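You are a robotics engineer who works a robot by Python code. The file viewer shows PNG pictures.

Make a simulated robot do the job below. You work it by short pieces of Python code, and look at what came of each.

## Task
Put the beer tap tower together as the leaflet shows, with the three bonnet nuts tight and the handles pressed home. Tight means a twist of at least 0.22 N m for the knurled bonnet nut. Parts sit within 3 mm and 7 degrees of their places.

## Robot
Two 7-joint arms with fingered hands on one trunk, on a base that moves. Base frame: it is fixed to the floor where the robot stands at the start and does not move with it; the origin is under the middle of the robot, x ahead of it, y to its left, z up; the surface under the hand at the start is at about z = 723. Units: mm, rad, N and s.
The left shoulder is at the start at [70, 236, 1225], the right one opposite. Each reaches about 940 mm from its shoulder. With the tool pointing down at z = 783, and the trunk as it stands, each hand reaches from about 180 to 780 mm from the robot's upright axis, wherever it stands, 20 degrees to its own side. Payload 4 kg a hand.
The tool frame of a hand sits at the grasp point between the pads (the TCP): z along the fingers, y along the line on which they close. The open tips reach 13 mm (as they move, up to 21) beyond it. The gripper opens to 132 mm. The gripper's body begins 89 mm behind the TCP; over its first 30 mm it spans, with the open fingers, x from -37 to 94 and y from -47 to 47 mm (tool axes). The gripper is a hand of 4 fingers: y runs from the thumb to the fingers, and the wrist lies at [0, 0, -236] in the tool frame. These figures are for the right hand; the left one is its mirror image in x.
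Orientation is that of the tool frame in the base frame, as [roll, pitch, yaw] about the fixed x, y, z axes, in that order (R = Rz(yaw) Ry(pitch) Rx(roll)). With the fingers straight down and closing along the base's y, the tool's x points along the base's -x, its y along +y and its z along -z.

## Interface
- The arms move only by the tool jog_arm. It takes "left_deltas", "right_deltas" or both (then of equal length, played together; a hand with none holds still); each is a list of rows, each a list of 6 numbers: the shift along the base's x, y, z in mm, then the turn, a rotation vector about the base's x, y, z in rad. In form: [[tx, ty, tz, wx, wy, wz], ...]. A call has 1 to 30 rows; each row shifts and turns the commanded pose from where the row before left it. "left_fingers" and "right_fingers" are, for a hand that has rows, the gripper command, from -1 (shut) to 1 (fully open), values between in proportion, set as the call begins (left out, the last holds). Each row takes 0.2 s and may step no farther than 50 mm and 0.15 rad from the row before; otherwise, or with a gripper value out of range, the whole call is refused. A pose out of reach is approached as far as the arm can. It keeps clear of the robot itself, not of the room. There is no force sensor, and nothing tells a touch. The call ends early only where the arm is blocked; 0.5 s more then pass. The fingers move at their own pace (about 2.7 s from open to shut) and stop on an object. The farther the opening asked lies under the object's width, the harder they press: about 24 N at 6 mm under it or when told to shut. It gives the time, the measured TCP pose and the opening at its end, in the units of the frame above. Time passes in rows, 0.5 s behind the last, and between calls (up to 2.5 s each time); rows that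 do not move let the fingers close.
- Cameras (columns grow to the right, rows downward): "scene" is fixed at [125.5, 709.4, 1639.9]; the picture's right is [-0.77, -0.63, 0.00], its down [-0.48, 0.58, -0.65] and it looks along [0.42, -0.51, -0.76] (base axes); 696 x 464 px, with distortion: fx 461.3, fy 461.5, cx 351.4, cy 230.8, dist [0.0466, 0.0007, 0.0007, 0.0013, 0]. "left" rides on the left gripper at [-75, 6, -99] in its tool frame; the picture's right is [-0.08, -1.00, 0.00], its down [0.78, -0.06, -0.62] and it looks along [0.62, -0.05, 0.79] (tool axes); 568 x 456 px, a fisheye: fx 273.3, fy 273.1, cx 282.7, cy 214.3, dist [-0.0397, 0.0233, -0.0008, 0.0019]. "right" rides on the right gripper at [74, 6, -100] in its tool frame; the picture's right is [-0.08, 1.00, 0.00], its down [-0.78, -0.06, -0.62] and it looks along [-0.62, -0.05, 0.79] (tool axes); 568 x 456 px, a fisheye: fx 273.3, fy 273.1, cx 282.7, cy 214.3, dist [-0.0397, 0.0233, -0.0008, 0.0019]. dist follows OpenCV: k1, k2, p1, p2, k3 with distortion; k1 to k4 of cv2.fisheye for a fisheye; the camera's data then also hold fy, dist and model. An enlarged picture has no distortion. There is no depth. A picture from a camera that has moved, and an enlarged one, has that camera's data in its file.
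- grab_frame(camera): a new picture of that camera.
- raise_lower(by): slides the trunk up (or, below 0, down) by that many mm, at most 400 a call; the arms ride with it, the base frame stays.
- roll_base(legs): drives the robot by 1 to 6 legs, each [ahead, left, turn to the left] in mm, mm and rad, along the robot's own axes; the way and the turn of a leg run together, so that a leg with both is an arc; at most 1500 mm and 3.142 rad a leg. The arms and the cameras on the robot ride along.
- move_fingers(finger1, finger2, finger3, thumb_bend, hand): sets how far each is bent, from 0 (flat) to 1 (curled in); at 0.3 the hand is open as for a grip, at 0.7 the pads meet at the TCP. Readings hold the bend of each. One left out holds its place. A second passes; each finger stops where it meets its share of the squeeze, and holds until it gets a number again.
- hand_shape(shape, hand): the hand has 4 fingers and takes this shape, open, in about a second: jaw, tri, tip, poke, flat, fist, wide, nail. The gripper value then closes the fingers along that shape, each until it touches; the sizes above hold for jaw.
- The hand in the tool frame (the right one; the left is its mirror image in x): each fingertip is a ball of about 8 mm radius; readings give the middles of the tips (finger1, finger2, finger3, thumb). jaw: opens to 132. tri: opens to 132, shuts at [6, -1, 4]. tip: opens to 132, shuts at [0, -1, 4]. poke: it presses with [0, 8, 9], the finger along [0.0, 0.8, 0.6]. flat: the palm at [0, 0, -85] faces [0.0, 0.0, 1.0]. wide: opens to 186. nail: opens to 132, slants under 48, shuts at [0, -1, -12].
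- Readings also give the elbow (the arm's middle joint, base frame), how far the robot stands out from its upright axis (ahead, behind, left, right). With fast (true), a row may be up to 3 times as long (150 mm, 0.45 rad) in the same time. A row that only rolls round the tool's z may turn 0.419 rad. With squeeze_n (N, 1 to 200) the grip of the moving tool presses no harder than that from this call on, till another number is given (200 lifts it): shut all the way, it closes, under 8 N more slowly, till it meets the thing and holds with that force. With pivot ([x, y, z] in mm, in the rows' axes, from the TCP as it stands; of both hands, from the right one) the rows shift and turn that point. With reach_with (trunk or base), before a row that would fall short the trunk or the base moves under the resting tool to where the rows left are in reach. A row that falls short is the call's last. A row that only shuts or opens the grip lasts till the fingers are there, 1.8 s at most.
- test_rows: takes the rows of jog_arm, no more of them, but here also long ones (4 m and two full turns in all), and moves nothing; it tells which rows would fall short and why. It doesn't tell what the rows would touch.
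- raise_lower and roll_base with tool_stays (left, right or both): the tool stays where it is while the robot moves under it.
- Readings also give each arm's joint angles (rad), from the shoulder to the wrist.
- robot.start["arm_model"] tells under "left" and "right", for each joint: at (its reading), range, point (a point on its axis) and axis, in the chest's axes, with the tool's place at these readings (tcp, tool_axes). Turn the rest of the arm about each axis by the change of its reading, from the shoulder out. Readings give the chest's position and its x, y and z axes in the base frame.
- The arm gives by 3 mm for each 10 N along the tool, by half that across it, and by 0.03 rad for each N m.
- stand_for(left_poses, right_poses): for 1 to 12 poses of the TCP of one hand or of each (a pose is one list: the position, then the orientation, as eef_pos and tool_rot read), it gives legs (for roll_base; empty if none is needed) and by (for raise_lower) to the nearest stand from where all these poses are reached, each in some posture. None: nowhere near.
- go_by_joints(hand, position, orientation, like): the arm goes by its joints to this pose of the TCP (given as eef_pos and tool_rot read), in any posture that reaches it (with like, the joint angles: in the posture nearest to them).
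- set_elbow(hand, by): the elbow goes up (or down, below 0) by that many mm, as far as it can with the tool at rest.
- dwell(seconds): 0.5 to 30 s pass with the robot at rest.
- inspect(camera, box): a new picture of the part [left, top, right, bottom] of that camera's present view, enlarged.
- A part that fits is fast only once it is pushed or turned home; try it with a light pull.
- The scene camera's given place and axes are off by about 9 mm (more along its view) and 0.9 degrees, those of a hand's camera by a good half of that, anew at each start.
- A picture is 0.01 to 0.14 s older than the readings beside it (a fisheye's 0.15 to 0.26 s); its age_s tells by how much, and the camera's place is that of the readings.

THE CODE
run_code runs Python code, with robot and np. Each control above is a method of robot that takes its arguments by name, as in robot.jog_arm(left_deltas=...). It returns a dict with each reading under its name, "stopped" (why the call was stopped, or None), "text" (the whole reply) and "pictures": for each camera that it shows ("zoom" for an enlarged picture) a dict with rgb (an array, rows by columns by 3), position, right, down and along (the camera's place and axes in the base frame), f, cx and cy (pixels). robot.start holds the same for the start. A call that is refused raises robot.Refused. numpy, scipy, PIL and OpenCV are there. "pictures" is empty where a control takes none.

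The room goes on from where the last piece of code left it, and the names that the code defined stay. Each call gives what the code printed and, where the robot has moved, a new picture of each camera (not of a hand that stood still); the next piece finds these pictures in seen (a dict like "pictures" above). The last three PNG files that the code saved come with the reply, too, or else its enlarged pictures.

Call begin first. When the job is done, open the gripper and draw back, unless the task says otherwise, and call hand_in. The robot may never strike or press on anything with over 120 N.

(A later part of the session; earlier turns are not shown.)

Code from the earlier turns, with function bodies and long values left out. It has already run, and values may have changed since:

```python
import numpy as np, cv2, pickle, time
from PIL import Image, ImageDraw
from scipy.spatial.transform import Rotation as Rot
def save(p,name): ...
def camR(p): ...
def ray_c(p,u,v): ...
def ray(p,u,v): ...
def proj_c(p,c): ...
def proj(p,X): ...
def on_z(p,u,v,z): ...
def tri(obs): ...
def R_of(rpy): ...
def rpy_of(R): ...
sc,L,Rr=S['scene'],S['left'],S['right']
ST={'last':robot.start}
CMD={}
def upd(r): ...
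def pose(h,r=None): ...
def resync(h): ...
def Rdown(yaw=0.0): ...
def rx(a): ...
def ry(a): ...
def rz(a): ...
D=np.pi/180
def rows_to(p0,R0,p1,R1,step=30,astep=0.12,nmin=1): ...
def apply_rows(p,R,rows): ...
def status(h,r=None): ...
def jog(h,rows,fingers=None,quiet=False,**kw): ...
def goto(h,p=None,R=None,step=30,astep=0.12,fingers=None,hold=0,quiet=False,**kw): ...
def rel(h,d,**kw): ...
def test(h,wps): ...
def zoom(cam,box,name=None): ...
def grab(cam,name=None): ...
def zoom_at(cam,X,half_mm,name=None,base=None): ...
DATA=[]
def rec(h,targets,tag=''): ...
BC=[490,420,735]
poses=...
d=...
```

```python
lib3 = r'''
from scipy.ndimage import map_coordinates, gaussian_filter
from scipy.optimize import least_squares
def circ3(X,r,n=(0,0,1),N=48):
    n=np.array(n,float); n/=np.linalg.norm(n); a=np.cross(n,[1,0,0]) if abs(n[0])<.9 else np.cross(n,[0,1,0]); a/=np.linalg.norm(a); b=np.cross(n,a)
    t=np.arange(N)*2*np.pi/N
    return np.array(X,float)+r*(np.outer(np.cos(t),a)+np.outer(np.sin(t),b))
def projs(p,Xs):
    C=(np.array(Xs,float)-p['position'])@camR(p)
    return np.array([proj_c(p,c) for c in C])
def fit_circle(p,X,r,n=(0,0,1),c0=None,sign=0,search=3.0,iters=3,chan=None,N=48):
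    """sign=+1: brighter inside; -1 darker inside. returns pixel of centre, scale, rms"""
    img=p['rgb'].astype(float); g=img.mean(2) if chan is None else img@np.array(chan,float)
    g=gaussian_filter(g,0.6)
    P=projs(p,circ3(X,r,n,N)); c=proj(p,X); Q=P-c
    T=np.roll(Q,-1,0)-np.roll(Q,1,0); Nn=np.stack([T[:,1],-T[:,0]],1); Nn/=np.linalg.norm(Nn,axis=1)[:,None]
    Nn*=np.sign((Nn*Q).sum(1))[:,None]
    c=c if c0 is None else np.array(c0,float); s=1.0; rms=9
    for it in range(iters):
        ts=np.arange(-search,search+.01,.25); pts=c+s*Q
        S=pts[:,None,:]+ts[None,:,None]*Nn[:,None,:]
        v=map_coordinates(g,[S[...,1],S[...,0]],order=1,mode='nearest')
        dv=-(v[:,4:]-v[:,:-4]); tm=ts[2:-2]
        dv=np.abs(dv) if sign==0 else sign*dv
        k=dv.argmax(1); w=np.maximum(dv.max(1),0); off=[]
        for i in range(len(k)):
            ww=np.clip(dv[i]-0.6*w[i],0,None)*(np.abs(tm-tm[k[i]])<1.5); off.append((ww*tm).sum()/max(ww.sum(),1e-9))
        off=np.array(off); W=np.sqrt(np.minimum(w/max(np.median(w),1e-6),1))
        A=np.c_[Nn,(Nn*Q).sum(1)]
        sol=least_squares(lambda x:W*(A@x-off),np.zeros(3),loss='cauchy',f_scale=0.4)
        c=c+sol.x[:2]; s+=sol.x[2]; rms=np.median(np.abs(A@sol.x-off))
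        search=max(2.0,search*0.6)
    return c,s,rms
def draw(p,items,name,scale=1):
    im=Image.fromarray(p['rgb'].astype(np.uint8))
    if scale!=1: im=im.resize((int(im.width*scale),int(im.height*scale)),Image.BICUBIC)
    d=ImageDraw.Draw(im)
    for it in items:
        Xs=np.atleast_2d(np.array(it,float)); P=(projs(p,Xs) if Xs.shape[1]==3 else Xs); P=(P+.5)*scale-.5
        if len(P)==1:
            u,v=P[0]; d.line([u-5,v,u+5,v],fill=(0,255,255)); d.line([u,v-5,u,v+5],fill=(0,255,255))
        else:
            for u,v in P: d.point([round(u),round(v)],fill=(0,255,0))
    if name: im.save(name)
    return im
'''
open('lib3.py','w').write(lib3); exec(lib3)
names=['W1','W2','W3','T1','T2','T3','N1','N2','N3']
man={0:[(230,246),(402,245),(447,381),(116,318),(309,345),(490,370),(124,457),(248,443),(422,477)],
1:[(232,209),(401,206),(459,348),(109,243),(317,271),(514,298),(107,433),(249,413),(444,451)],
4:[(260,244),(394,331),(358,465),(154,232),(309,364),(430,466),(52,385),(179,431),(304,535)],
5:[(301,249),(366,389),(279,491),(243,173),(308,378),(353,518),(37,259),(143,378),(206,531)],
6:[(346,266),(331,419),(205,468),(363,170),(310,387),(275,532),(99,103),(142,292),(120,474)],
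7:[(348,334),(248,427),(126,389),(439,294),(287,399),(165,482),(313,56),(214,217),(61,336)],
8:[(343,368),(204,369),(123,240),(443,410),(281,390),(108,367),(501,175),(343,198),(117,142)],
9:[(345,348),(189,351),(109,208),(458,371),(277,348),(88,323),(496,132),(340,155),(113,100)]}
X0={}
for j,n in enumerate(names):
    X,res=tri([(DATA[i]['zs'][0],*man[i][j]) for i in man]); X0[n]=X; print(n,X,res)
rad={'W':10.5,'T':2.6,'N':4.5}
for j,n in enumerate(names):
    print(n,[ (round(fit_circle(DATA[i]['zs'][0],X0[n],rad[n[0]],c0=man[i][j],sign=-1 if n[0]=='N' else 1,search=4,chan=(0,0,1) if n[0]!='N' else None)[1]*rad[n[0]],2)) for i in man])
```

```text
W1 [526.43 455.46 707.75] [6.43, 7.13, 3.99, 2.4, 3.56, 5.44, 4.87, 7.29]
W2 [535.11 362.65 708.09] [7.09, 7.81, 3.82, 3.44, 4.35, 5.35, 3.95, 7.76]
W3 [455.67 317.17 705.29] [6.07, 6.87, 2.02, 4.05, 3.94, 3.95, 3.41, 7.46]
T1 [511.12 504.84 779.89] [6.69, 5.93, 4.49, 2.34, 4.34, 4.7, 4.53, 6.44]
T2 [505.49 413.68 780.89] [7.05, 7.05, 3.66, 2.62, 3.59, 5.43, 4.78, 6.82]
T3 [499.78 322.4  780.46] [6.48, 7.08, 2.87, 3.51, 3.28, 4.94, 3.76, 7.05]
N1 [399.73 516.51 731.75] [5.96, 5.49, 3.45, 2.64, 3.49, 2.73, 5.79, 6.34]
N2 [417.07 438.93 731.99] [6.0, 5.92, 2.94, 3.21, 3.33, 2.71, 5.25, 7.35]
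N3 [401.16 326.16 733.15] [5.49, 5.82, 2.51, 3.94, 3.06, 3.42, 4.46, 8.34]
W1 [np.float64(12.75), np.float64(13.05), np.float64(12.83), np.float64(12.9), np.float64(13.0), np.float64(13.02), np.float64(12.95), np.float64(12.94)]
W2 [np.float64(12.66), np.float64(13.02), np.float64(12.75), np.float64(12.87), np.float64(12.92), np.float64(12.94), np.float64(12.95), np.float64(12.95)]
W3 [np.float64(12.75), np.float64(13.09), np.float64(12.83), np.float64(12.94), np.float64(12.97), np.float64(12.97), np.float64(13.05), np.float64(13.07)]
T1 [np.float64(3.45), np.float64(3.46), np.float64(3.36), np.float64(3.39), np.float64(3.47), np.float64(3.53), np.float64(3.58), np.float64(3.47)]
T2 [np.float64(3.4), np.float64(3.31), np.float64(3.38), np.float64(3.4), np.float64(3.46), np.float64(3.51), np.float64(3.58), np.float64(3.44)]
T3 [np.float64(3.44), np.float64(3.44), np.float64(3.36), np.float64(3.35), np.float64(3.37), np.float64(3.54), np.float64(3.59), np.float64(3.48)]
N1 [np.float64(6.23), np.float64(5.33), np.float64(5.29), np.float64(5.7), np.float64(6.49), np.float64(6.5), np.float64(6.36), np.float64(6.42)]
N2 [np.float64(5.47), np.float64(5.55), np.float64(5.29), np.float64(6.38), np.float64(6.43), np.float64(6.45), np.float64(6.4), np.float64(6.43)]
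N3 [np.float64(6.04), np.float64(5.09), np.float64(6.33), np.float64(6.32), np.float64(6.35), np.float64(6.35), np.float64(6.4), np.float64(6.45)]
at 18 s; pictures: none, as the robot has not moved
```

```python
rad={'W':12.9,'T':3.45,'N':6.4}
OBS=[]
for i in man:
    for j,n in enumerate(names):
        p=DATA[i]['zs'][0]
        c,s,rms=fit_circle(p,X0[n],rad[n[0]],c0=man[i][j],sign=-1 if n[0]=='N' else 1,search=3,chan=(0,0,1) if n[0]!='N' else None)
        if abs(s-1)<0.07 and rms<0.35: OBS.append((i,n,c))
print(len(OBS))
def campose(d,src):
    if src=='cam': return np.array(d['base']['position'],float),camR(d['base'])
    p,R=d[src]; return p+R@TN[d['h']][0],R@TN[d['h']][1]
def nomR(r,dn,a):
    M=np.array([r,dn,a],float).T; U,S_,Vt=np.linalg.svd(M); return U@Vt
Rn=Rot.from_matrix([d['meas'][1].T@camR(d['base']) for d in DATA]).mean().as_matrix()
TN={'left':(np.array([-75,6,-99.]),Rn)}
def BA(OBS,X0,src,sp=1.0,sr=0.002,verbose=True,spx=0.3):
    ids=sorted(set(o[0] for o in OBS)); nm=sorted(set(o[1] for o in OBS))
    rays=[ray_c(DATA[i]['zs'][0],*c) if len(np.ravel(c))==2 else c for i,n,c in OBS]
    P0={i:campose(DATA[i],src) for i in ids}
    def unpack(x):
        m=x[:6]; X={n:x[6+3*k:9+3*k] for k,n in enumerate(nm)}; o=6+3*len(nm); E={i:x[o+6*k:o+6*k+6] for k,i in enumerate(ids)}; return m,X,E
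    def f(x):
        m,X,E=unpack(x); Rm=Rot.from_rotvec(m[3:]).as_matrix(); C={}
        for i in ids:
            p,R=P0[i]; C[i]=(p+R@m[:3]+E[i][:3],Rot.from_rotvec(E[i][3:]).as_matrix()@R@Rm)
        res=[]
        for (i,n,c),rr in zip(OBS,rays):
            v=C[i][1].T@(X[n]-C[i][0]); v/=np.linalg.norm(v); res+=list((v-rr)*600/spx)
        for i in ids: res+=list(E[i][:3]/sp)+list(E[i][3:]/sr)
        return np.array(res)
    x0=np.r_[np.zeros(6),np.concatenate([X0[n] for n in nm]),np.zeros(6*len(ids))]
    s=least_squares(f,x0,loss='soft_l1',x_scale='jac'); m,X,E=unpack(s.x)
    cov=np.linalg.inv(s.jac.T@s.jac)
    if verbose:
        print(src,'cost',round(s.cost,1),'mount',m[:3],m[3:]/D,'sd',np.sqrt(np.diag(cov))[:3],np.sqrt(np.diag(cov))[3:6]/D,'pxrms',np.sqrt(np.mean(s.fun[:3*len(OBS)]**2)*1.5)*spx)
        for i in ids: print('  ',i,E[i][:3],E[i][3:]/D)
    return m,X,E
for src in ['cam','meas','cmd']:
    m,X,E=BA(OBS,X0,src)
    print({n:X[n].round(1).tolist() for n in X})
```

```text
66
cam cost 32.4 mount [-4.48  7.68 -3.77] [-0.58  0.12  0.33] sd [0.91 1.63 3.72] [0.11 0.22 0.34] pxrms 0.0680298783642285
   0 [ 0.6   0.77 -0.97] [-0.01 -0.05  0.07]
   1 [-0.27  0.33 -0.07] [-0.01  0.1   0.12]
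   4 [-0.44  0.22  0.75] [-0.   -0.02  0.17]
   5 [ 0.49 -0.68  0.22] [ 0.01 -0.08 -0.98]
   6 [ 0.19 -1.09  0.39] [-0.06  0.09 -0.28]
   7 [1.05 1.03 0.99] [ 0.06 -0.03 -1.38]
   8 [-0.85 -0.79 -0.51] [-0.12  0.11  0.06]
   9 [-0.66  0.06 -0.88] [ 0.08 -0.09  0.03]
{'N1': [403.6, 510.9, 761.7], 'N2': [418.9, 438.2, 761.8], 'N3': [402.8, 332.5, 762.2], 'T1': [508.2, 499.6, 804.4], 'T2': [501.6, 413.5, 804.6], 'T3': [495.1, 327.5, 804.9], 'W1': [521.6, 452.7, 739.5], 'W2': [529.0, 365.5, 739.7], 'W3': [454.0, 324.3, 739.8]}
meas cost 33.2 mount [-4.98  8.58 -1.78] [-0.55  0.25  0.17] sd [0.88 1.6  3.67] [0.11 0.22 0.34] pxrms 0.07296290108836313
   0 [0.33 0.32 0.31] [-0.04 -0.01  0.11]
   1 [-0.28  0.46  0.26] [-0.    0.22  0.14]
   4 [-0.56 -0.42 -0.11] [-0.02 -0.05  0.06]
   5 [0.95 0.5  0.5 ] [-0.01 -0.09 -0.89]
   6 [-0.16 -0.79 -0.05] [ 0.06  0.16 -0.21]
   7 [2.58 0.26 0.76] [ 0.01 -0.01 -1.47]
   8 [-0.71 -0.21 -1.19] [-0.08  0.08  0.08]
   9 [-0.48 -0.22 -0.92] [ 0.05 -0.13  0.04]
{'N1': [404.9, 508.5, 763.8], 'N2': [420.3, 436.9, 764.0], 'N3': [404.8, 332.8, 764.3], 'T1': [507.9, 497.7, 805.8], 'T2': [501.8, 413.0, 806.0], 'T3': [495.7, 328.3, 806.2], 'W1': [521.3, 451.6, 742.0], 'W2': [528.9, 365.9, 742.1], 'W3': [455.2, 325.0, 742.2]}
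cmd cost 29.0 mount [-4.74  7.98 -3.7 ] [-0.63  0.24  0.22] sd [0.88 1.52 3.3 ] [0.11 0.21 0.34] pxrms 0.06451983747940161
   0 [-0.27 -0.42 -0.49] [-0.    0.03  0.1 ]
   1 [-0.07  0.83 -0.07] [0.01 0.09 0.14]
   4 [0.29 0.49 0.26] [-0.01 -0.   -0.03]
   5 [ 0.13 -0.37  0.12] [ 0.03 -0.11 -0.98]
   6 [-0.22 -0.53 -0.8 ] [ 0.03 -0.06  0.01]
   7 [0.98 0.88 1.39] [-0.    0.02 -1.36]
   8 [-0.5  -0.19 -0.3 ] [-0.08  0.2   0.11]
   9 [-0.11 -0.38  0.25] [ 0.01 -0.22  0.02]
{'N1': [405.2, 511.0, 761.1], 'N2': [420.7, 438.8, 761.2], 'N3': [405.0, 333.7, 761.3], 'T1': [509.1, 500.0, 803.7], 'T2': [502.9, 414.5, 803.7], 'T3': [496.7, 329.0, 803.7], 'W1': [522.7, 453.6, 739.2], 'W2': [530.3, 367.0, 739.2], 'W3': [455.9, 325.9, 739.1]}
at 18 s; pictures: none, as the robot has not moved
```

```python
def settle(t=0.6):
    return upd(robot.dwell(seconds=t))
def go(h,p=None,R=None,t=0.6,**kw):
    goto(h,p,R,quiet=True,**kw); settle(t); status(h)
OLD=DATA; DATA=[]
poses=[([440,420,940],Rdown(180*D)),
([450,420,930],ry(-20*D)@Rdown(180*D)),
([440,440,940],rx(-30*D)@Rdown(180*D)),
([440,400,940],rx(25*D)@Rdown(180*D)),
([470,420,940],rx(20*D)@Rdown(135*D)),
([470,400,940],rx(25*D)@Rdown(90*D)),
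([470,450,940],rx(-10*D)@Rdown(90*D)),
([480,450,940],ry(-30*D)@Rdown(90*D)),
([500,450,940],Rdown(45*D)),
([520,430,940],Rdown(0*D)),
([480,430,930],ry(-35*D)@Rdown(0*D)),
([500,440,940],rx(-25*D)@ry(-15*D)@Rdown(0*D)),
([500,400,940],rx(25*D)@ry(-15*D)@Rdown(0*D)),
]
r=test('left',poses)
for p,R in poses[:7]:
    go('left',p,R); d=rec('left',[(BC,125)])
```

```text
every row is in reach
left fingertips at the last pose, as now bent (base frame): [[522.0, 466.0, 974.0], [500.0, 468.0, 969.0], [478.0, 471.0, 963.0], [499.0, 332.0, 906.0]]
left t 19.8 pos [440.  419.4 940.6] err [ 0.  -0.6  0.6] roterr(deg) [ 0.09  0.23 -0.11] gap 131.7 q [ 2.39  1.17 -2.49  2.   -1.32  0.2   0.72] stop None
left t 21.5 pos [448.4 419.1 930. ] err [-1.6 -0.9  0. ] roterr(deg) [0.14 0.   0.05] gap 131.7 q [ 2.39  1.53 -2.38  2.23 -1.29 -0.2   0.67] stop None
left t 23.7 pos [438.8 438.2 941.1] err [-1.2 -1.8  1.1] roterr(deg) [-0.06  0.06  0.  ] gap 131.7 q [ 2.15  1.42 -2.24  1.65 -1.35  0.58  0.25] stop None
left t 26.3 pos [437.7 398.4 942.8] err [-2.3 -1.6  2.8] roterr(deg) [0.01 0.06 0.06] gap 131.7 q [ 2.2   0.8  -2.4   2.13 -1.47  0.02  1.15] stop None
left t 28.6 pos [468.8 419.  941.1] err [-1.2 -1.   1.1] roterr(deg) [-0.14  0.03  0.22] gap 131.7 q [ 2.27  0.83 -2.5   1.99 -1.35  0.07  0.18] stop None
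left t 30.9 pos [469.2 400.  941.6] err [-0.8 -0.   1.6] roterr(deg) [0.04 0.03 0.23] gap 131.7 q [ 2.25  0.69 -2.52  2.03 -1.34  0.07 -0.46] stop None
left t 33.2 pos [468.1 449.5 942.4] err [-1.9 -0.5  2.4] roterr(deg) [ 0.03 -0.15 -0.1 ] gap 131.7 q [ 2.29  1.24 -2.4   1.75 -1.32  0.34 -1.12] stop None
at 33 s; pictures: scene, left, 071_zoom.png, 075_zoom.png, 079_zoom.png
```

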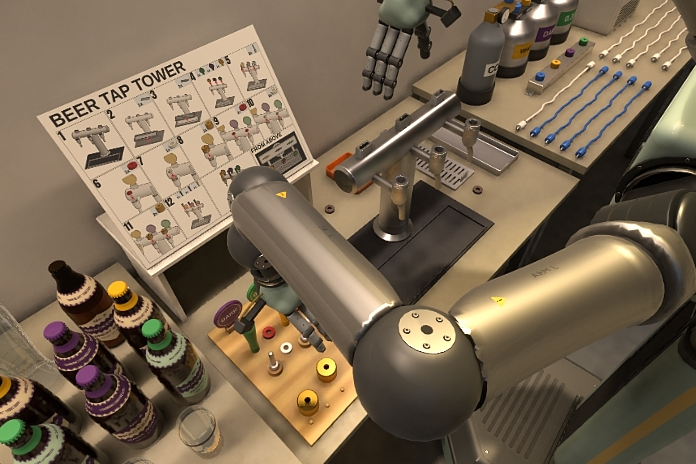

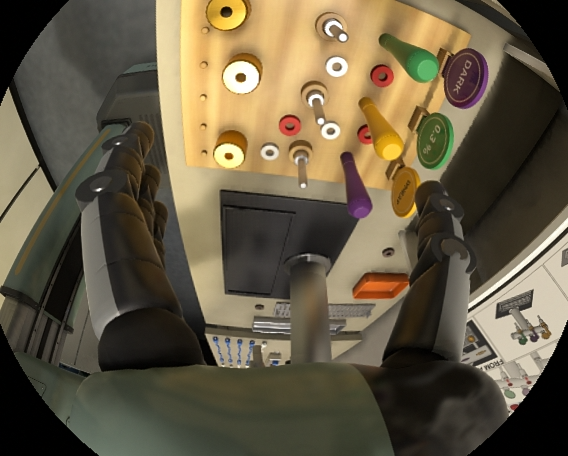

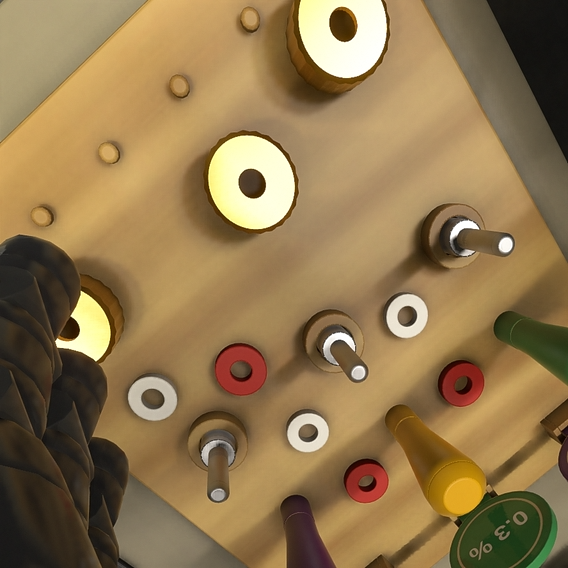

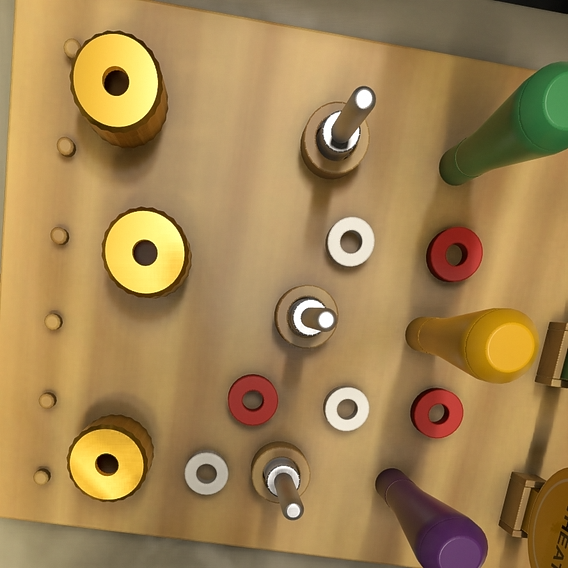

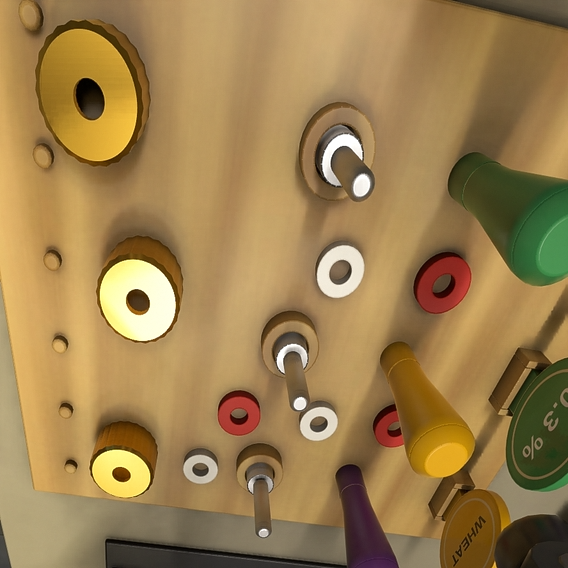

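```python
for p,R in poses[7:]:
    go('left',p,R); d=rec('left',[(BC,125)])
m0,X1,_=m,X,E
def with_pose(p,pos,R):
    q=dict(p); q['position']=np.array(pos); q['right'],q['down'],q['along']=R[:,0],R[:,1],R[:,2]; return q
def corr(d,p,m,src='cmd',E=None):
    pos,R=campose(d,src); pos=pos+R@m[:3]; R=R@Rot.from_rotvec(m[3:]).as_matrix()
    if E is not None: pos=pos+E[:3]; R=Rot.from_rotvec(E[3:]).as_matrix()@R
    return with_pose(p,pos,R)
rad={'W':11.9,'T':3.15,'N':5.9}
OBS=[]
for i,d in enumerate(DATA):
    p=corr(d,d['zs'][0],m0); H,W=p['rgb'].shape[:2]; ok=[]
    for n in names:
        c=proj(p,X1[n])
        if not(25<c[0]<W-25 and 25<c[1]<H-25): continue
        c,s,rms=fit_circle(p,X1[n],rad[n[0]],sign=-1 if n[0]=='N' else 1,search=6,iters=5,chan=(0,0,1) if n[0]!='N' else None)
        if abs(s-1)<0.07 and rms<0.25: OBS.append((i,n,c)); ok.append((n,round(s*rad[n[0]],2)))
    print(i,[(a,float(b)) for a,b in ok])
for src in ['cam','meas','cmd']:
    m,X,E=BA(OBS,X1,src,spx=0.15)
    print({n:X[n].round(1).tolist() for n in X})
```

```text
left t 35.4 pos [478.1 448.6 942.8] err [-1.9 -1.4  2.8] roterr(deg) [-0.   -0.06 -0.13] gap 131.7 q [ 2.16  1.67 -2.14  2.2  -1.15 -0.3  -1.11] stop None
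left t 38.0 pos [498.9 449.  941.2] err [-1.1 -1.   1.2] roterr(deg) [ 0.11 -0.06  0.18] gap 131.7 q [ 2.1   1.13 -2.19  1.71 -1.41  0.2  -1.83] stop None
left t 40.4 pos [519.  428.1 941.3] err [-1.  -1.9  1.3] roterr(deg) [ 0.09  0.11 -0.03] gap 131.7 q [ 2.11  1.03 -2.23  1.67 -1.35  0.24 -2.57] stop None
left t 42.7 pos [477.4 428.9 931. ] err [-2.6 -1.1  1. ] roterr(deg) [-0.17  0.11 -0.14] gap 131.7 q [ 2.06  1.71 -2.13  2.28 -1.01 -0.4  -2.7 ] stop None
left t 44.8 pos [499.  437.7 942. ] err [-1.  -2.3  2. ] roterr(deg) [-0.22  0.08 -0.18] gap 131.7 q [ 2.04  1.49 -2.09  1.76 -1.13  0.36 -2.75] stop None
left t 47.5 pos [498.7 396.8 942.6] err [-1.3 -3.2  2.6] roterr(deg) [ 0.09 -0.08 -0.08] gap 131.7 q [ 2.12  0.88 -2.29  2.13 -1.44 -0.28 -2.03] stop None
0 [('W1', 12.05), ('W2', 12.05), ('W3', 12.01), ('T1', 3.36), ('T2', 3.36), ('T3', 3.36), ('N1', 5.92), ('N2', 5.96), ('N3', 5.93)]
1 [('W1', 12.06), ('W2', 12.06), ('W3', 12.05), ('N2', 5.98), ('N3', 6.01)]
2 [('W1', 12.05), ('W2', 12.04), ('W3', 12.01), ('T1', 3.35), ('T2', 3.37), ('T3', 3.34), ('N1', 5.97), ('N3', 5.93)]
3 [('W1', 12.02), ('W2', 12.03), ('W3', 11.97), ('T2', 3.32), ('N1', 5.89), ('N2', 5.9), ('N3', 5.67)]
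4 [('W1', 12.01), ('W2', 12.02), ('W3', 12.01), ('T1', 3.25), ('T2', 3.24), ('T3', 3.18), ('N2', 5.94), ('N3', 5.93)]
5 [('W1', 11.9), ('W2', 11.93), ('W3', 11.98), ('T1', 3.22), ('T2', 3.21), ('T3', 3.14), ('N1', 5.92), ('N2', 5.91), ('N3', 5.93)]
6 [('W1', 11.91), ('W2', 11.96), ('W3', 11.95), ('T1', 3.15), ('T2', 3.23), ('T3', 3.19), ('N1', 5.93), ('N2', 5.92), ('N3', 5.91)]
7 [('W1', 11.95), ('W2', 11.99), ('W3', 11.98), ('T1', 3.26), ('T2', 3.28), ('T3', 3.21), ('N1', 5.92), ('N2', 5.95)]
8 [('W1', 12.01), ('W2', 12.0), ('W3', 12.03), ('T1', 3.13), ('T2', 3.24), ('T3', 3.22), ('N3', 5.98)]
9 [('W1', 12.0), ('W2', 11.96), ('W3', 12.03), ('T1', 3.24), ('T2', 3.17), ('T3', 3.19), ('N1', 5.88), ('N3', 5.98)]
10 [('W1', 12.01), ('W2', 12.01), ('W3', 11.99), ('T1', 3.32), ('T2', 3.31), ('N1', 5.98), ('N2', 5.56), ('N3', 5.96)]
11 [('W1', 11.98), ('W2', 12.0), ('W3', 12.02), ('T2', 3.13), ('N3', 6.0)]
12 [('W1', 11.89), ('W2', 11.87), ('W3', 11.99), ('T1', 3.14), ('T2', 3.04), ('T3', 3.09), ('N1', 5.88)]
cam cost 25.7 mount [-4.66  7.54  1.  ] [-0.38  0.03  0.45] sd [0.38 0.62 3.73] [0.04 0.07 0.09] pxrms 0.08756408495776555
   0 [-0.18  0.17 -0.27] [ 0.04  0.01 -0.03]
   1 [ 0.62 -0.41  0.62] [-0.02 -0.06 -0.02]
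   2 [ 0.21 -0.01 -0.49] [-0.07  0.    0.02]
   3 [-0.27  0.15 -0.42] [0.07 0.03 0.13]
   4 [-0.39 -0.45 -0.99] [ 0.02  0.09 -0.03]
   5 [-0.44  0.51  0.09] [0.09 0.02 0.05]
   6 [0.28 0.35 0.02] [-0.05 -0.08 -0.13]
   7 [ 0.35 -0.59  0.52] [-0.06 -0.    0.  ]
   8 [ 0.98  0.6  -0.54] [-0.01 -0.01  0.03]
   9 [-0.32 -0.13  1.13] [0.01 0.05 0.01]
   10 [-0.32  0.42  0.3 ] [-0.04  0.    0.03]
   11 [-1.19 -0.02  0.  ] [-0.06  0.01 -0.04]
   12 [ 0.67 -0.66  0.14] [ 0.13 -0.02 -0.01]
{'N1': [406.7, 510.0, 764.2], 'N2': [421.4, 438.9, 764.1], 'N3': [405.1, 335.6, 764.2], 'T1': [508.8, 498.5, 806.0], 'T2': [502.0, 414.4, 806.0], 'T3': [495.3, 330.3, 805.9], 'W1': [521.7, 452.7, 742.3], 'W2': [528.6, 367.5, 742.3], 'W3': [455.1, 327.5, 742.3]}
meas cost 29.4 mount [-4.71  8.31 -0.07] [-0.4   0.08  0.41] sd [0.41 0.67 3.8 ] [0.05 0.07 0.1 ] pxrms 0.08903211271090382
   0 [-0.96 -0.53 -0.36] [ 0.   -0.1   0.03]
   1 [ 0.03 -0.03  0.76] [-0.02 -0.07 -0.06]
   2 [ 0.08 -0.19  0.38] [-0.02  0.11 -0.05]
   3 [ 1.15  0.95 -0.61] [0.04 0.02 0.15]
   4 [ 0.5   0.91 -0.11] [-0.08  0.01 -0.06]
   5 [-0.76 -0.44  0.65] [ 0.12 -0.13 -0.08]
   6 [0.2  0.49 0.01] [-0.02  0.    0.08]
   7 [-0.25  0.37 -0.81] [0.02 0.03 0.07]
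   8 [-0.4  -0.41  0.64] [-0.11  0.09 -0.11]
   9 [0.08 0.07 0.66] [-0.1   0.02  0.03]
   10 [ 0.55 -0.62 -0.09] [-0.   -0.    0.02]
   11 [-0.57  0.35 -0.57] [ 0.03 -0.03  0.05]
   12 [ 0.36 -0.66 -0.49] [ 0.12  0.02 -0.07]
{'N1': [406.1, 509.2, 763.1], 'N2': [421.0, 437.8, 763.0], 'N3': [404.7, 334.1, 763.1], 'T1': [508.6, 497.6, 805.1], 'T2': [501.9, 413.3, 805.1], 'T3': [495.3, 328.9, 805.0], 'W1': [521.6, 451.7, 741.2], 'W2': [528.6, 366.2, 741.2], 'W3': [454.9, 326.0, 741.2]}
cmd cost 36.8 mount [-4.67  8.38 -1.08] [-0.38  0.19  0.37] sd [0.41 0.72 4.08] [0.05 0.07 0.1 ] pxrms 0.08912284489534801
   0 [ 0.62 -0.15 -1.26] [ 0.03  0.02 -0.07]
   1 [ 0.11  0.01 -0.82] [ 0.05 -0.11 -0.02]
   2 [ 0.25 -0.93 -0.09] [-0.13  0.06 -0.02]
   3 [0.44 0.31 0.52] [0.01 0.04 0.21]
   4 [ 0.7   1.06 -0.69] [-0.28  0.04  0.17]
   5 [-0.4   0.48  0.6 ] [ 0.14 -0.07  0.18]
   6 [-0.64  1.11  0.83] [-0.03 -0.13 -0.02]
   7 [-0.75  0.25  0.27] [ 0.04 -0.01 -0.04]
   8 [-0.65  0.01  0.39] [-0.    0.05  0.07]
   9 [ 0.54 -0.33  0.33] [0.02 0.1  0.  ]
   10 [-0.51 -0.06 -0.8 ] [-0.05  0.08 -0.07]
   11 [-0.12 -0.34 -0.36] [-0.1  -0.02 -0.09]
   12 [ 0.32 -2.55  0.55] [ 0.28 -0.04 -0.12]
{'N1': [407.2, 510.7, 760.8], 'N2': [422.2, 439.0, 760.9], 'N3': [406.1, 334.8, 760.9], 'T1': [510.2, 499.3, 803.1], 'T2': [503.6, 414.5, 803.1], 'T3': [497.0, 329.7, 803.1], 'W1': [523.4, 453.2, 739.0], 'W2': [530.5, 367.2, 739.0], 'W3': [456.5, 326.8, 738.9]}
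at 48 s; pictures: scene, left, 096_zoom.png, 100_zoom.png, 104_zoom.png
```

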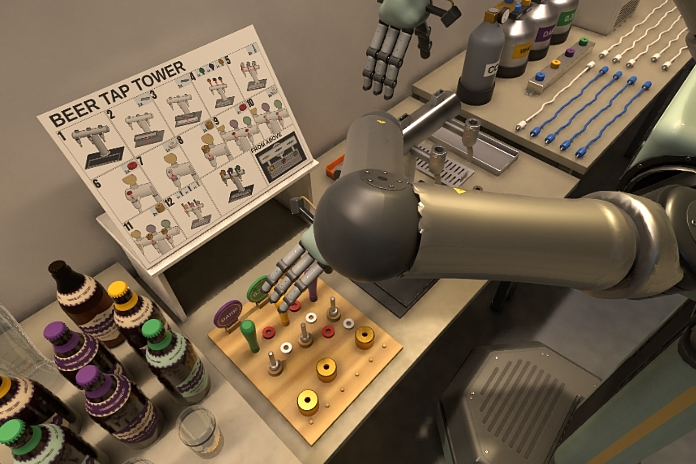

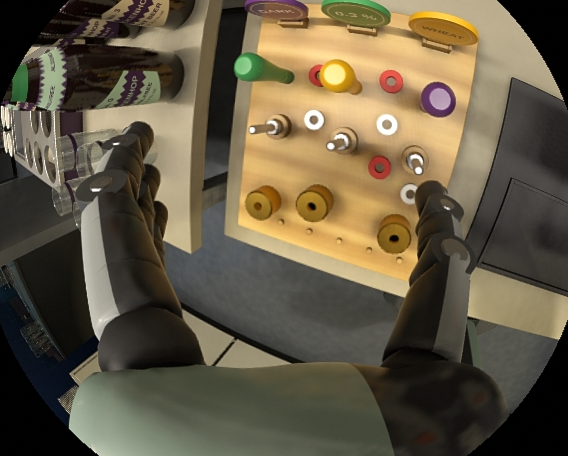

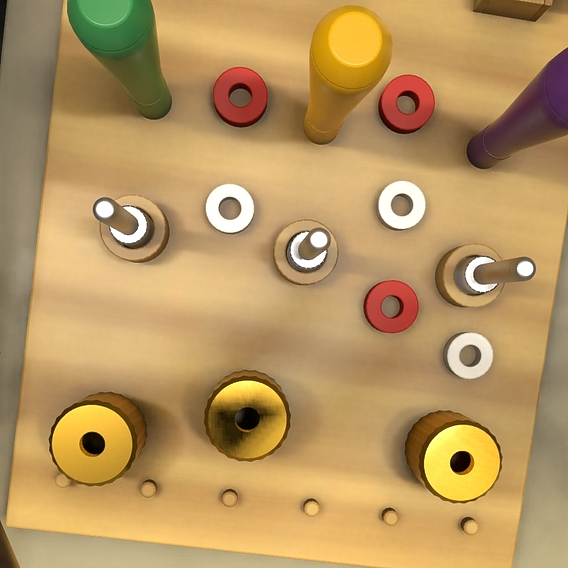

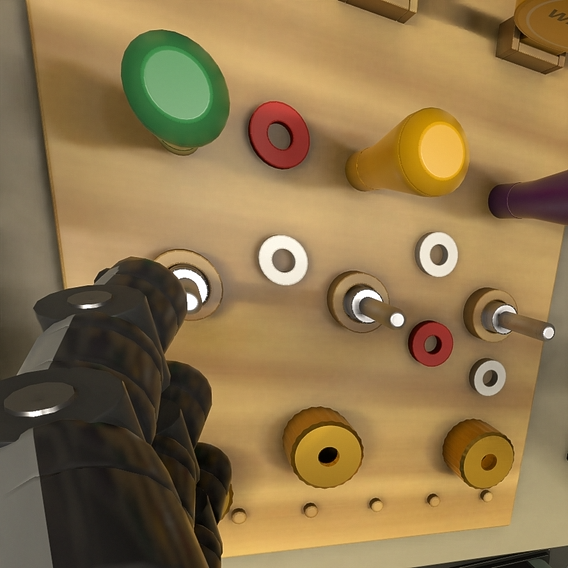

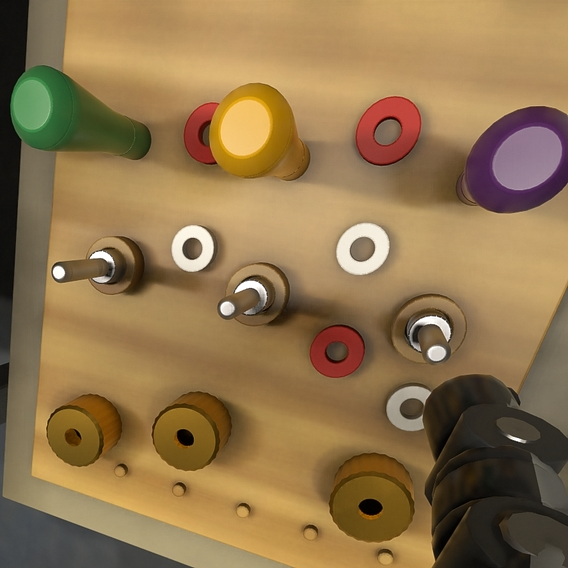

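```python
n0=len(DATA)
Rv=ry(-30*D)@Rdown(0)
poses=[([470,420,890],Rv),([480,420,1000],Rv),([500,420,1100],Rv),([520,420,1200],Rv),([450,500,1150],Rv),([560,370,1150],Rv)]
r=test('left',poses)
for p,R in poses:
    go('left',p,R); d=rec('left',[(BC,125)])
m0,X1=m,X
def extract(i,m0,X1):
    d=DATA[i]; p=corr(d,d['zs'][0],m0,'avg'); H,W=p['rgb'].shape[:2]; ok=[]; O=[]
    for n in names:
        c=proj(p,X1[n])
        if not(25<c[0]<W-25 and 25<c[1]<H-25): continue
        c,s,rms=fit_circle(p,X1[n],rad[n[0]],sign=-1 if n[0]=='N' else 1,search=6,iters=5,chan=(0,0,1) if n[0]!='N' else None)
        if abs(s-1)<0.08 and rms<0.25: O.append((i,n,c)); ok.append((n,round(s*rad[n[0]],2)))
    print(i,[(a,float(b)) for a,b in ok]); return O
def campose(d,src):
    if src=='cam': return np.array(d['base']['position'],float),camR(d['base'])
    if src=='avg':
        a=campose(d,'cam'); b=campose(d,'meas')
        return (a[0]+b[0])/2, Rot.from_matrix([a[1],b[1]]).mean().as_matrix()
    p,R=d[src]; return p+R@TN[d['h']][0],R@TN[d['h']][1]
TN['left']=(np.mean([d['meas'][1].T@(d['base']['position']-d['meas'][0]) for d in DATA],0),Rot.from_matrix([d['meas'][1].T@camR(d['base']) for d in DATA]).mean().as_matrix())
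print(TN['left'])
for i in range(n0,len(DATA)): OBS+=extract(i,m0,X1)
for src in ['cmd','avg']:
    m,X,E=BA(OBS,X1,src,sp=0.5,sr=0.0015,spx=0.15)
    print({n:X[n].round(1).tolist() for n in X})
```

```text
left hand would fall short: row 5, 6 (row 5: joint 1, 5 at its end (1 is at the shoulder); short by 99.0 mm and 0.0 rad; another posture of the arm reaches the last pose; with reach_with the robot looks for a place from which the rows are in reach)
left fingertips at the last pose, as now bent (base frame): [[581.0, 442.0, 1159.0], [561.0, 442.0, 1147.0], [541.0, 442.0, 1136.0], [560.0, 292.0, 1148.0]]
left t 49.6 pos [468.8 418.4 892.9] err [-1.2 -1.6  2.9] roterr(deg) [ 0.03 -0.08  0.22] gap 131.7 q [ 2.09  1.63 -2.28  2.25 -0.97 -0.43 -2.65] stop None
left t 51.3 pos [ 477.5  418.5 1001.2] err [-2.5 -1.5  1.2] roterr(deg) [ 0.03 -0.08  0.22] gap 131.7 q [ 2.21  1.58 -2.    2.28 -1.33 -0.21 -2.47] stop None
left t 53.4 pos [ 498.  419. 1102.] err [-2. -1.  2.] roterr(deg) [ 0.03 -0.08  0.22] gap 131.7 q [ 2.68  1.42 -2.22  2.17 -1.47  0.03 -2.41] stop None
left t 55.3 pos [ 516.9  418.6 1202.6] err [-3.1 -1.4  2.6] roterr(deg) [ 0.13 -0.14  0.34] gap 131.7 q [ 2.88  1.19 -2.31  1.97 -1.47  0.24 -2.45] stop None
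left t 57.1 pos [ 508.6  432.9 1193.1] err [ 58.6 -67.1  43.1] roterr(deg) [ 0.03 -0.14  0.28] gap 131.7 q [ 2.95  1.23 -2.38  1.99 -1.48  0.23 -2.48] stop None
left t 59.4 pos [ 619.   299.2 1194.4] err [ 59.  -70.8  44.4] roterr(deg) [ 0.08 -0.08  0.25] gap 131.7 q [ 2.55  0.8  -2.19  1.78 -1.24  0.24 -2.21] stop None
(array([-75.36,   6.18, -99.87]), array([[-0.08,  0.78,  0.61],
       [-1.  , -0.06, -0.05],
       [-0.  , -0.62,  0.79]]))
13 [('W1', 11.96), ('W2', 11.98), ('W3', 11.99), ('T1', 3.26), ('T2', 3.26), ('N2', 5.49)]
14 [('W1', 11.89), ('W2', 11.91), ('W3', 11.92), ('T1', 3.21), ('T2', 3.2), ('T3', 3.12), ('N1', 5.94), ('N3', 5.93)]
15 [('W1', 11.88), ('W2', 11.88), ('W3', 11.91), ('T1', 3.2), ('T2', 3.13), ('N1', 5.95), ('N2', 5.91), ('N3', 5.95)]
16 [('W1', 11.9), ('W2', 11.87), ('W3', 11.91), ('T1', 3.26), ('T2', 3.25), ('T3', 3.19), ('N1', 5.94), ('N2', 5.89), ('N3', 5.93)]
17 [('W1', 11.88), ('W2', 11.88), ('W3', 11.9), ('T1', 3.15), ('T2', 3.23), ('T3', 3.19), ('N1', 5.94), ('N2', 5.91), ('N3', 5.93)]
18 [('W1', 11.93), ('W2', 11.9), ('W3', 11.96), ('T1', 3.18), ('T2', 3.25), ('T3', 3.18)]
cmd cost 727.4 mount [-3.6   6.39 18.21] [-0.3   0.05  0.37] sd [0.29 0.58 4.13] [0.04 0.06 0.09] pxrms 0.10783133338969406
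   0 [ 2.14 -0.25 -1.02] [ 0.08  0.04 -0.15]
   1 [-0.63 -0.04 -0.67] [ 0.07 -0.03 -0.08]
   2 [ 1.87 -0.74 -0.28] [-0.05  0.1  -0.07]
   3 [ 1.78  0.26 -0.09] [0.06 0.03 0.11]
   4 [-0.3   0.97 -0.29] [-0.23  0.04  0.07]
   5 [0.33 3.18 1.27] [ 0.1  -0.11  0.07]
   6 [0.28 1.58 0.28] [-0.05 -0.16 -0.08]
   7 [-3.03  0.1  -0.54] [-0.   -0.01 -0.14]
   8 [-0.68 -0.65  0.32] [-0.09  0.07 -0.01]
   9 [-0.55 -0.74  0.21] [-0.08  0.19 -0.08]
   10 [-0.54 -0.29  1.04] [-0.16  0.17 -0.2 ]
   11 [-0.33  0.21 -0.29] [-0.13  0.07 -0.2 ]
   12 [-0.18 -1.66  0.81] [ 0.14  0.03 -0.2 ]
   13 [1.23 0.33 6.26] [ 0.03 -0.02  0.19]
   14 [ 0.34  0.85 -5.  ] [ 0.06 -0.07  0.2 ]
   15 [ -2.43   0.75 -15.76] [0.08 0.01 0.19]
   16 [ -4.02   0.16 -25.55] [0.07 0.02 0.18]
   17 [ 55.86 -66.38  15.57] [-0.07 -0.11  0.18]
   18 [ 44.91 -54.25  17.23] [-0.04 -0.18  0.15]
{'N1': [414.9, 501.7, 774.6], 'N2': [428.2, 437.3, 774.6], 'N3': [413.5, 343.9, 774.7], 'T1': [507.3, 491.2, 812.4], 'T2': [501.2, 415.2, 812.5], 'T3': [495.1, 339.2, 812.5], 'W1': [519.0, 449.8, 754.9], 'W2': [525.2, 372.7, 754.9], 'W3': [458.8, 336.5, 754.9]}
avg cost 42.5 mount [-4.61  7.94 -0.38] [-0.36  0.03  0.43] sd [0.2  0.28 0.53] [0.03 0.04 0.07] pxrms 0.0956493885011973
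   0 [-0.56 -0.14 -0.26] [ 0.02 -0.    0.  ]
   1 [ 0.27 -0.21  0.65] [-0.02 -0.07 -0.03]
   2 [ 0.02 -0.13  0.01] [-0.03  0.07 -0.01]
   3 [ 0.23  0.48 -0.47] [0.07 0.02 0.14]
   4 [ 0.1   0.15 -0.57] [-0.02  0.05 -0.05]
   5 [-0.56 -0.04  0.28] [ 0.07 -0.03 -0.02]
   6 [0.15 0.38 0.06] [-0.03 -0.04 -0.02]
   7 [ 0.17 -0.08 -0.11] [-0.02  0.02  0.03]
   8 [0.25 0.13 0.06] [-0.06  0.04 -0.04]
   9 [-0.02  0.02  0.85] [-0.06  0.05  0.02]
   10 [ 0.1  -0.05 -0.02] [-0.03  0.01  0.02]
   11 [-0.77  0.09 -0.25] [-0.01  0.02 -0.  ]
   12 [ 0.52 -0.5  -0.14] [ 0.07  0.01 -0.04]
   13 [-0.39  0.06 -0.13] [-0.01  0.01  0.04]
   14 [ 0.79 -0.1   0.38] [ 0.01 -0.06  0.01]
   15 [-0.21  0.12  0.06] [0.02 0.01 0.03]
   16 [-0.01 -0.15 -0.05] [-0.04 -0.01 -0.02]
   17 [-0.12 -0.08 -0.04] [ 0.02 -0.02  0.03]
   18 [-0.16  0.11  0.08] [ 0.04  0.02 -0.01]
{'N1': [405.8, 510.3, 762.5], 'N2': [420.7, 438.5, 762.4], 'N3': [404.2, 334.2, 762.5], 'T1': [508.9, 498.6, 804.7], 'T2': [502.1, 413.8, 804.7], 'T3': [495.4, 328.9, 804.7], 'W1': [521.9, 452.4, 740.4], 'W2': [528.9, 366.4, 740.4], 'W3': [454.7, 326.0, 740.4]}
at 59 s; pictures: scene, left, 122_zoom.png, 126_zoom.png, 130_zoom.png
```

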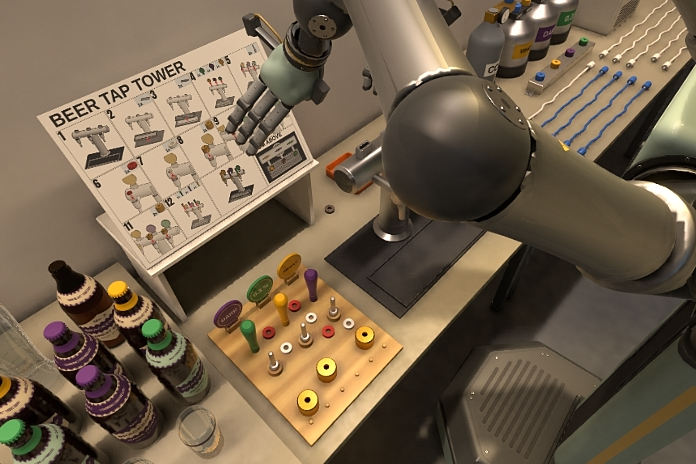

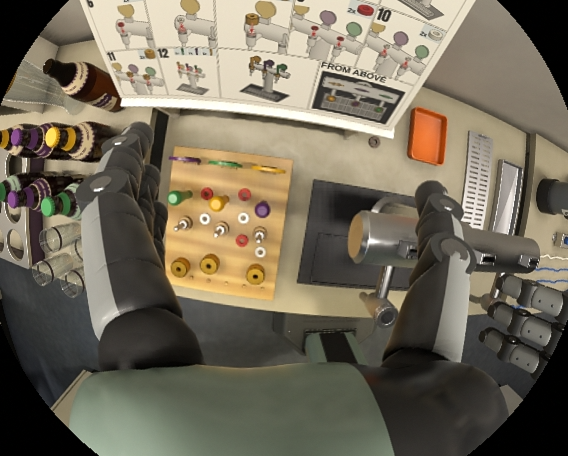

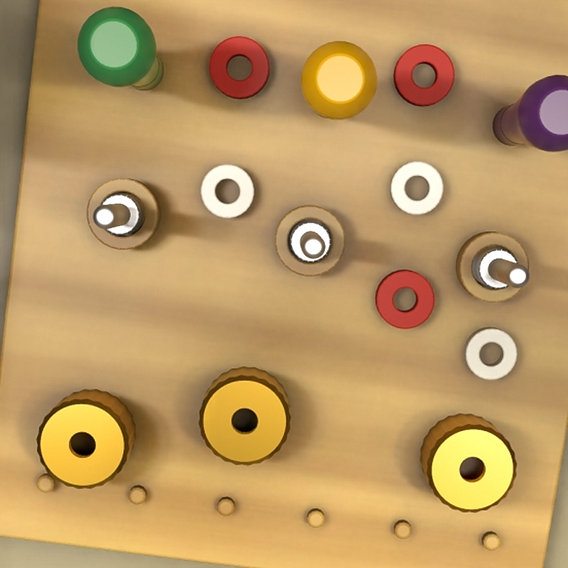

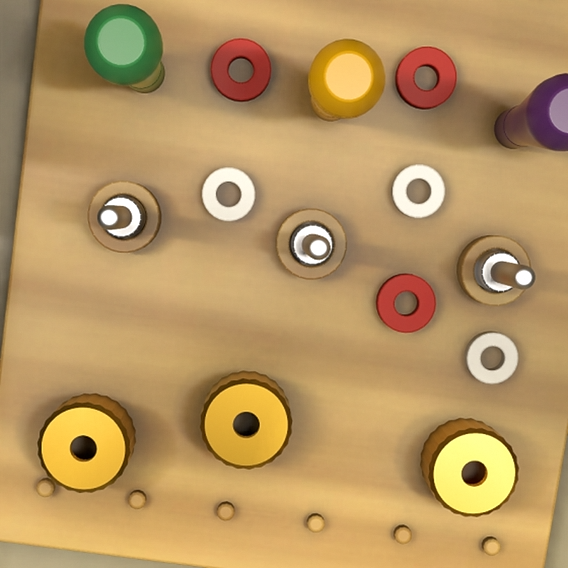

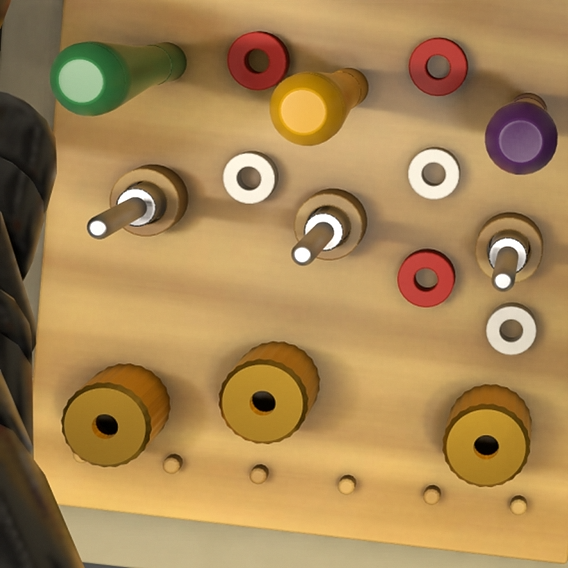

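```python
MOUNT={'left':m.copy(),'right':np.zeros(6)}
PTS={n:X[n].copy() for n in X}
lib4=r'''
def fix(p,h,r=None):
    pos=np.array(p['position'],float); R=camR(p)
    if h in TN:
        a,b=pose(h,r); pos=(pos+a+b@TN[h][0])/2; R=Rot.from_matrix([R,b@TN[h][1]]).mean().as_matrix()
    m=MOUNT[h]
    return with_pose(p,pos+R@m[:3],R@Rot.from_rotvec(m[3:]).as_matrix())
def see(h,name=None):
    p=fix(grab(h,name),h); p['tool']=pose(h) if h in CMD else None; return p
def look(h,X,half_mm,name=None,base=None):
    b=base or see(h)
    p=fix(zoom_at(h,X,half_mm,name,base=b),h); p['tool']=pose(h) if h in CMD else None; return p
def lookbox(h,box,name=None):
    p=fix(zoom(h,box,name),h); p['tool']=pose(h) if h in CMD else None; return p
def jog(h,rows,fingers=None,quiet=False,check=True,tol=8,**kw):
    r=None
    for i in range(0,len(rows),30):
        a={h+'_deltas':[[float(x) for x in q] for q in rows[i:i+30]]}
        if check and 'pivot' not in kw and 'reach_with' not in kw and np.abs(np.array(rows[i:i+30])).max()>0:
            t=robot.test_rows(**a)['text']
            if 'every row is in reach' not in t: raise RuntimeError('not moved: '+t)
        if fingers is not None: a[h+'_fingers']=float(fingers)
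        r=upd(robot.jog_arm(**a,**kw))
        CMD[h]=apply_rows(*CMD[h],rows[i:i+30])
        p,R=pose(h); e=np.linalg.norm(p-CMD[h][0]); ea=np.linalg.norm(Rot.from_matrix(R@CMD[h][1].T).as_rotvec())/D
        if r['stopped'] or e>tol or ea>3:
            print('PROBLEM',r['stopped'],[l for l in r['text'].split('\n') if ':' not in l[:30] or 'short' in l]); status(h)
            if r['stopped'] or 'short' in r['text']: resync(h)
            raise RuntimeError('stopped/off: '+str(r['stopped']))
    if not quiet: status(h)
    return r
'''
open('lib4.py','w').write(lib4); exec(lib4)
MOUNT['scene']=np.zeros(6)
CMD['left']=(pose('left')[0]+[1.5,1.3,-1.7],Rv)
b=see('left')
A1=lookbox('left',[300,30,420,150],'a.png')
A2=lookbox('left',[200,20,320,130],'b.png')
A3=lookbox('left',[400,100,540,260],'c.png')
```

```text
at 59 s; pictures: a.png, b.png, c.png
```

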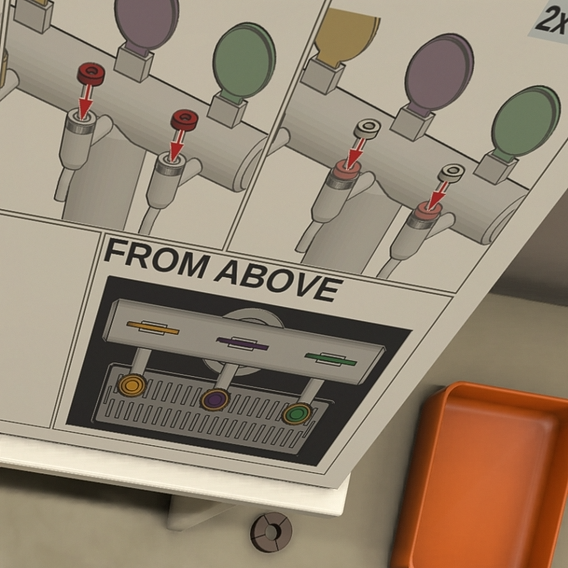

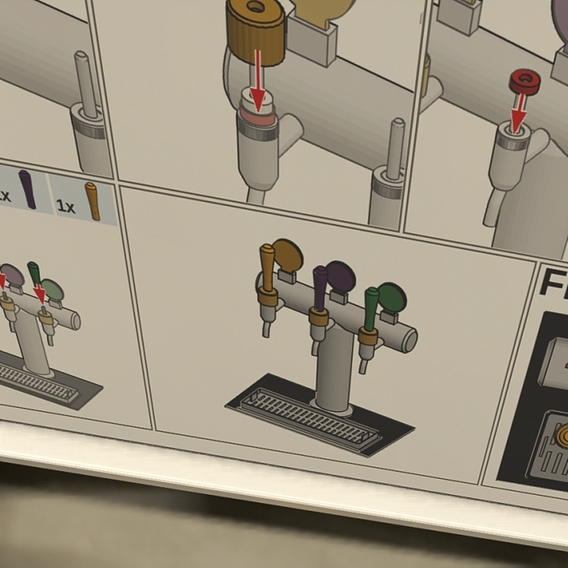

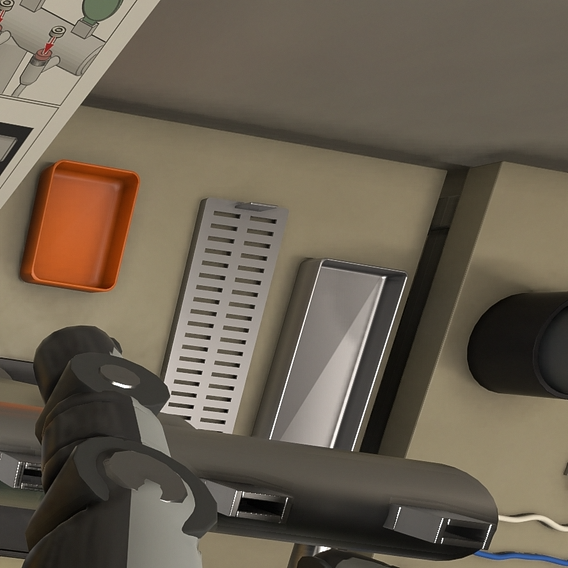

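```python
print('leaf BL',tri([(sc,152,271),(b,119,97)]))
print('leaf BR',tri([(sc,315,160),(b,393,130)]))
print('oldring',tri([(sc,330,209),(b,374,142)]), on_z(b,374,142,728))
for n,uv in dict(g1=(471,131),g2=(491,138),t1=(505,159),t2=(523,168),o1=(415,108),o2=(447,117),o3=(442,164),o4=(409,159)).items(): print(n,on_z(b,*uv,735))
go('left',[540,400,1150],ry(-55*D)@Rdown(0))
b2=see('left')
```

```text
leaf BL (array([737.35, 555.95, 944.65]), [7.44, 7.44])
leaf BR (array([707.92, 134.46, 945.03]), [1.65, 1.65])
oldring (array([718.01,  83.27, 733.61]), [2.51, 2.51]) [720.1   83.42 728.  ]
g1 [ 798.51 -211.36  735.  ]
g2 [ 795.72 -296.43  735.  ]
t1 [ 745.76 -365.67  735.  ]
t2 [ 733.82 -466.98  735.  ]
o1 [821.02 -22.23 735.  ]
o2 [ 818.59 -123.3   735.  ]
o3 [ 692.66 -109.45  735.  ]
o4 [691.35  -8.15 735.  ]
left t 61.5 pos [ 537.6  399.2 1149.9] err [-2.4 -0.8 -0.1] roterr(deg) [ 0.02 -0.06  0.  ] gap 131.7 q [ 2.62  1.6  -2.11  2.35 -1.24 -0.31 -2.44] stop None
at 62 s; pictures: scene, left
```

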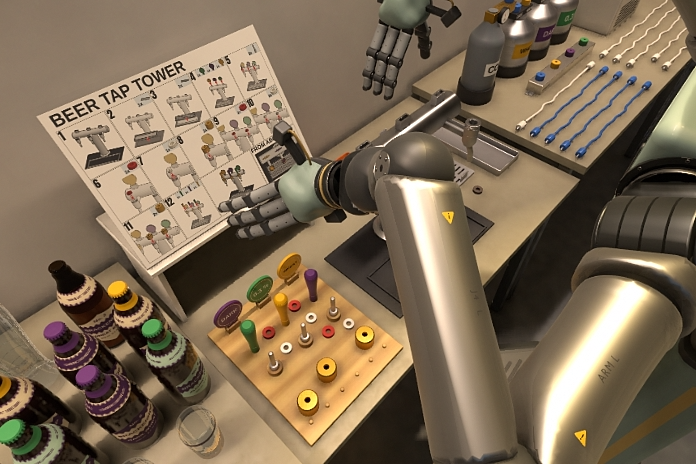

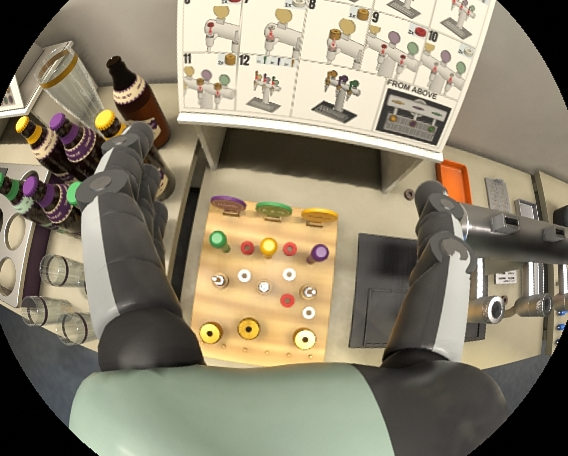

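```python
go('left',[560,370,1200],ry(-80*D)@Rdown(0))
b2=see('left','b2.png')
```

```text
left t 63.4 pos [ 556.3  371.9 1201.4] err [-3.7  1.9  1.4] roterr(deg) [-0.18  0.13  0.24] gap 131.7 q [ 2.48  1.78 -2.16  2.49 -0.67 -0.69 -2.8 ] stop None
at 63 s; pictures: scene, left, b2.png
```

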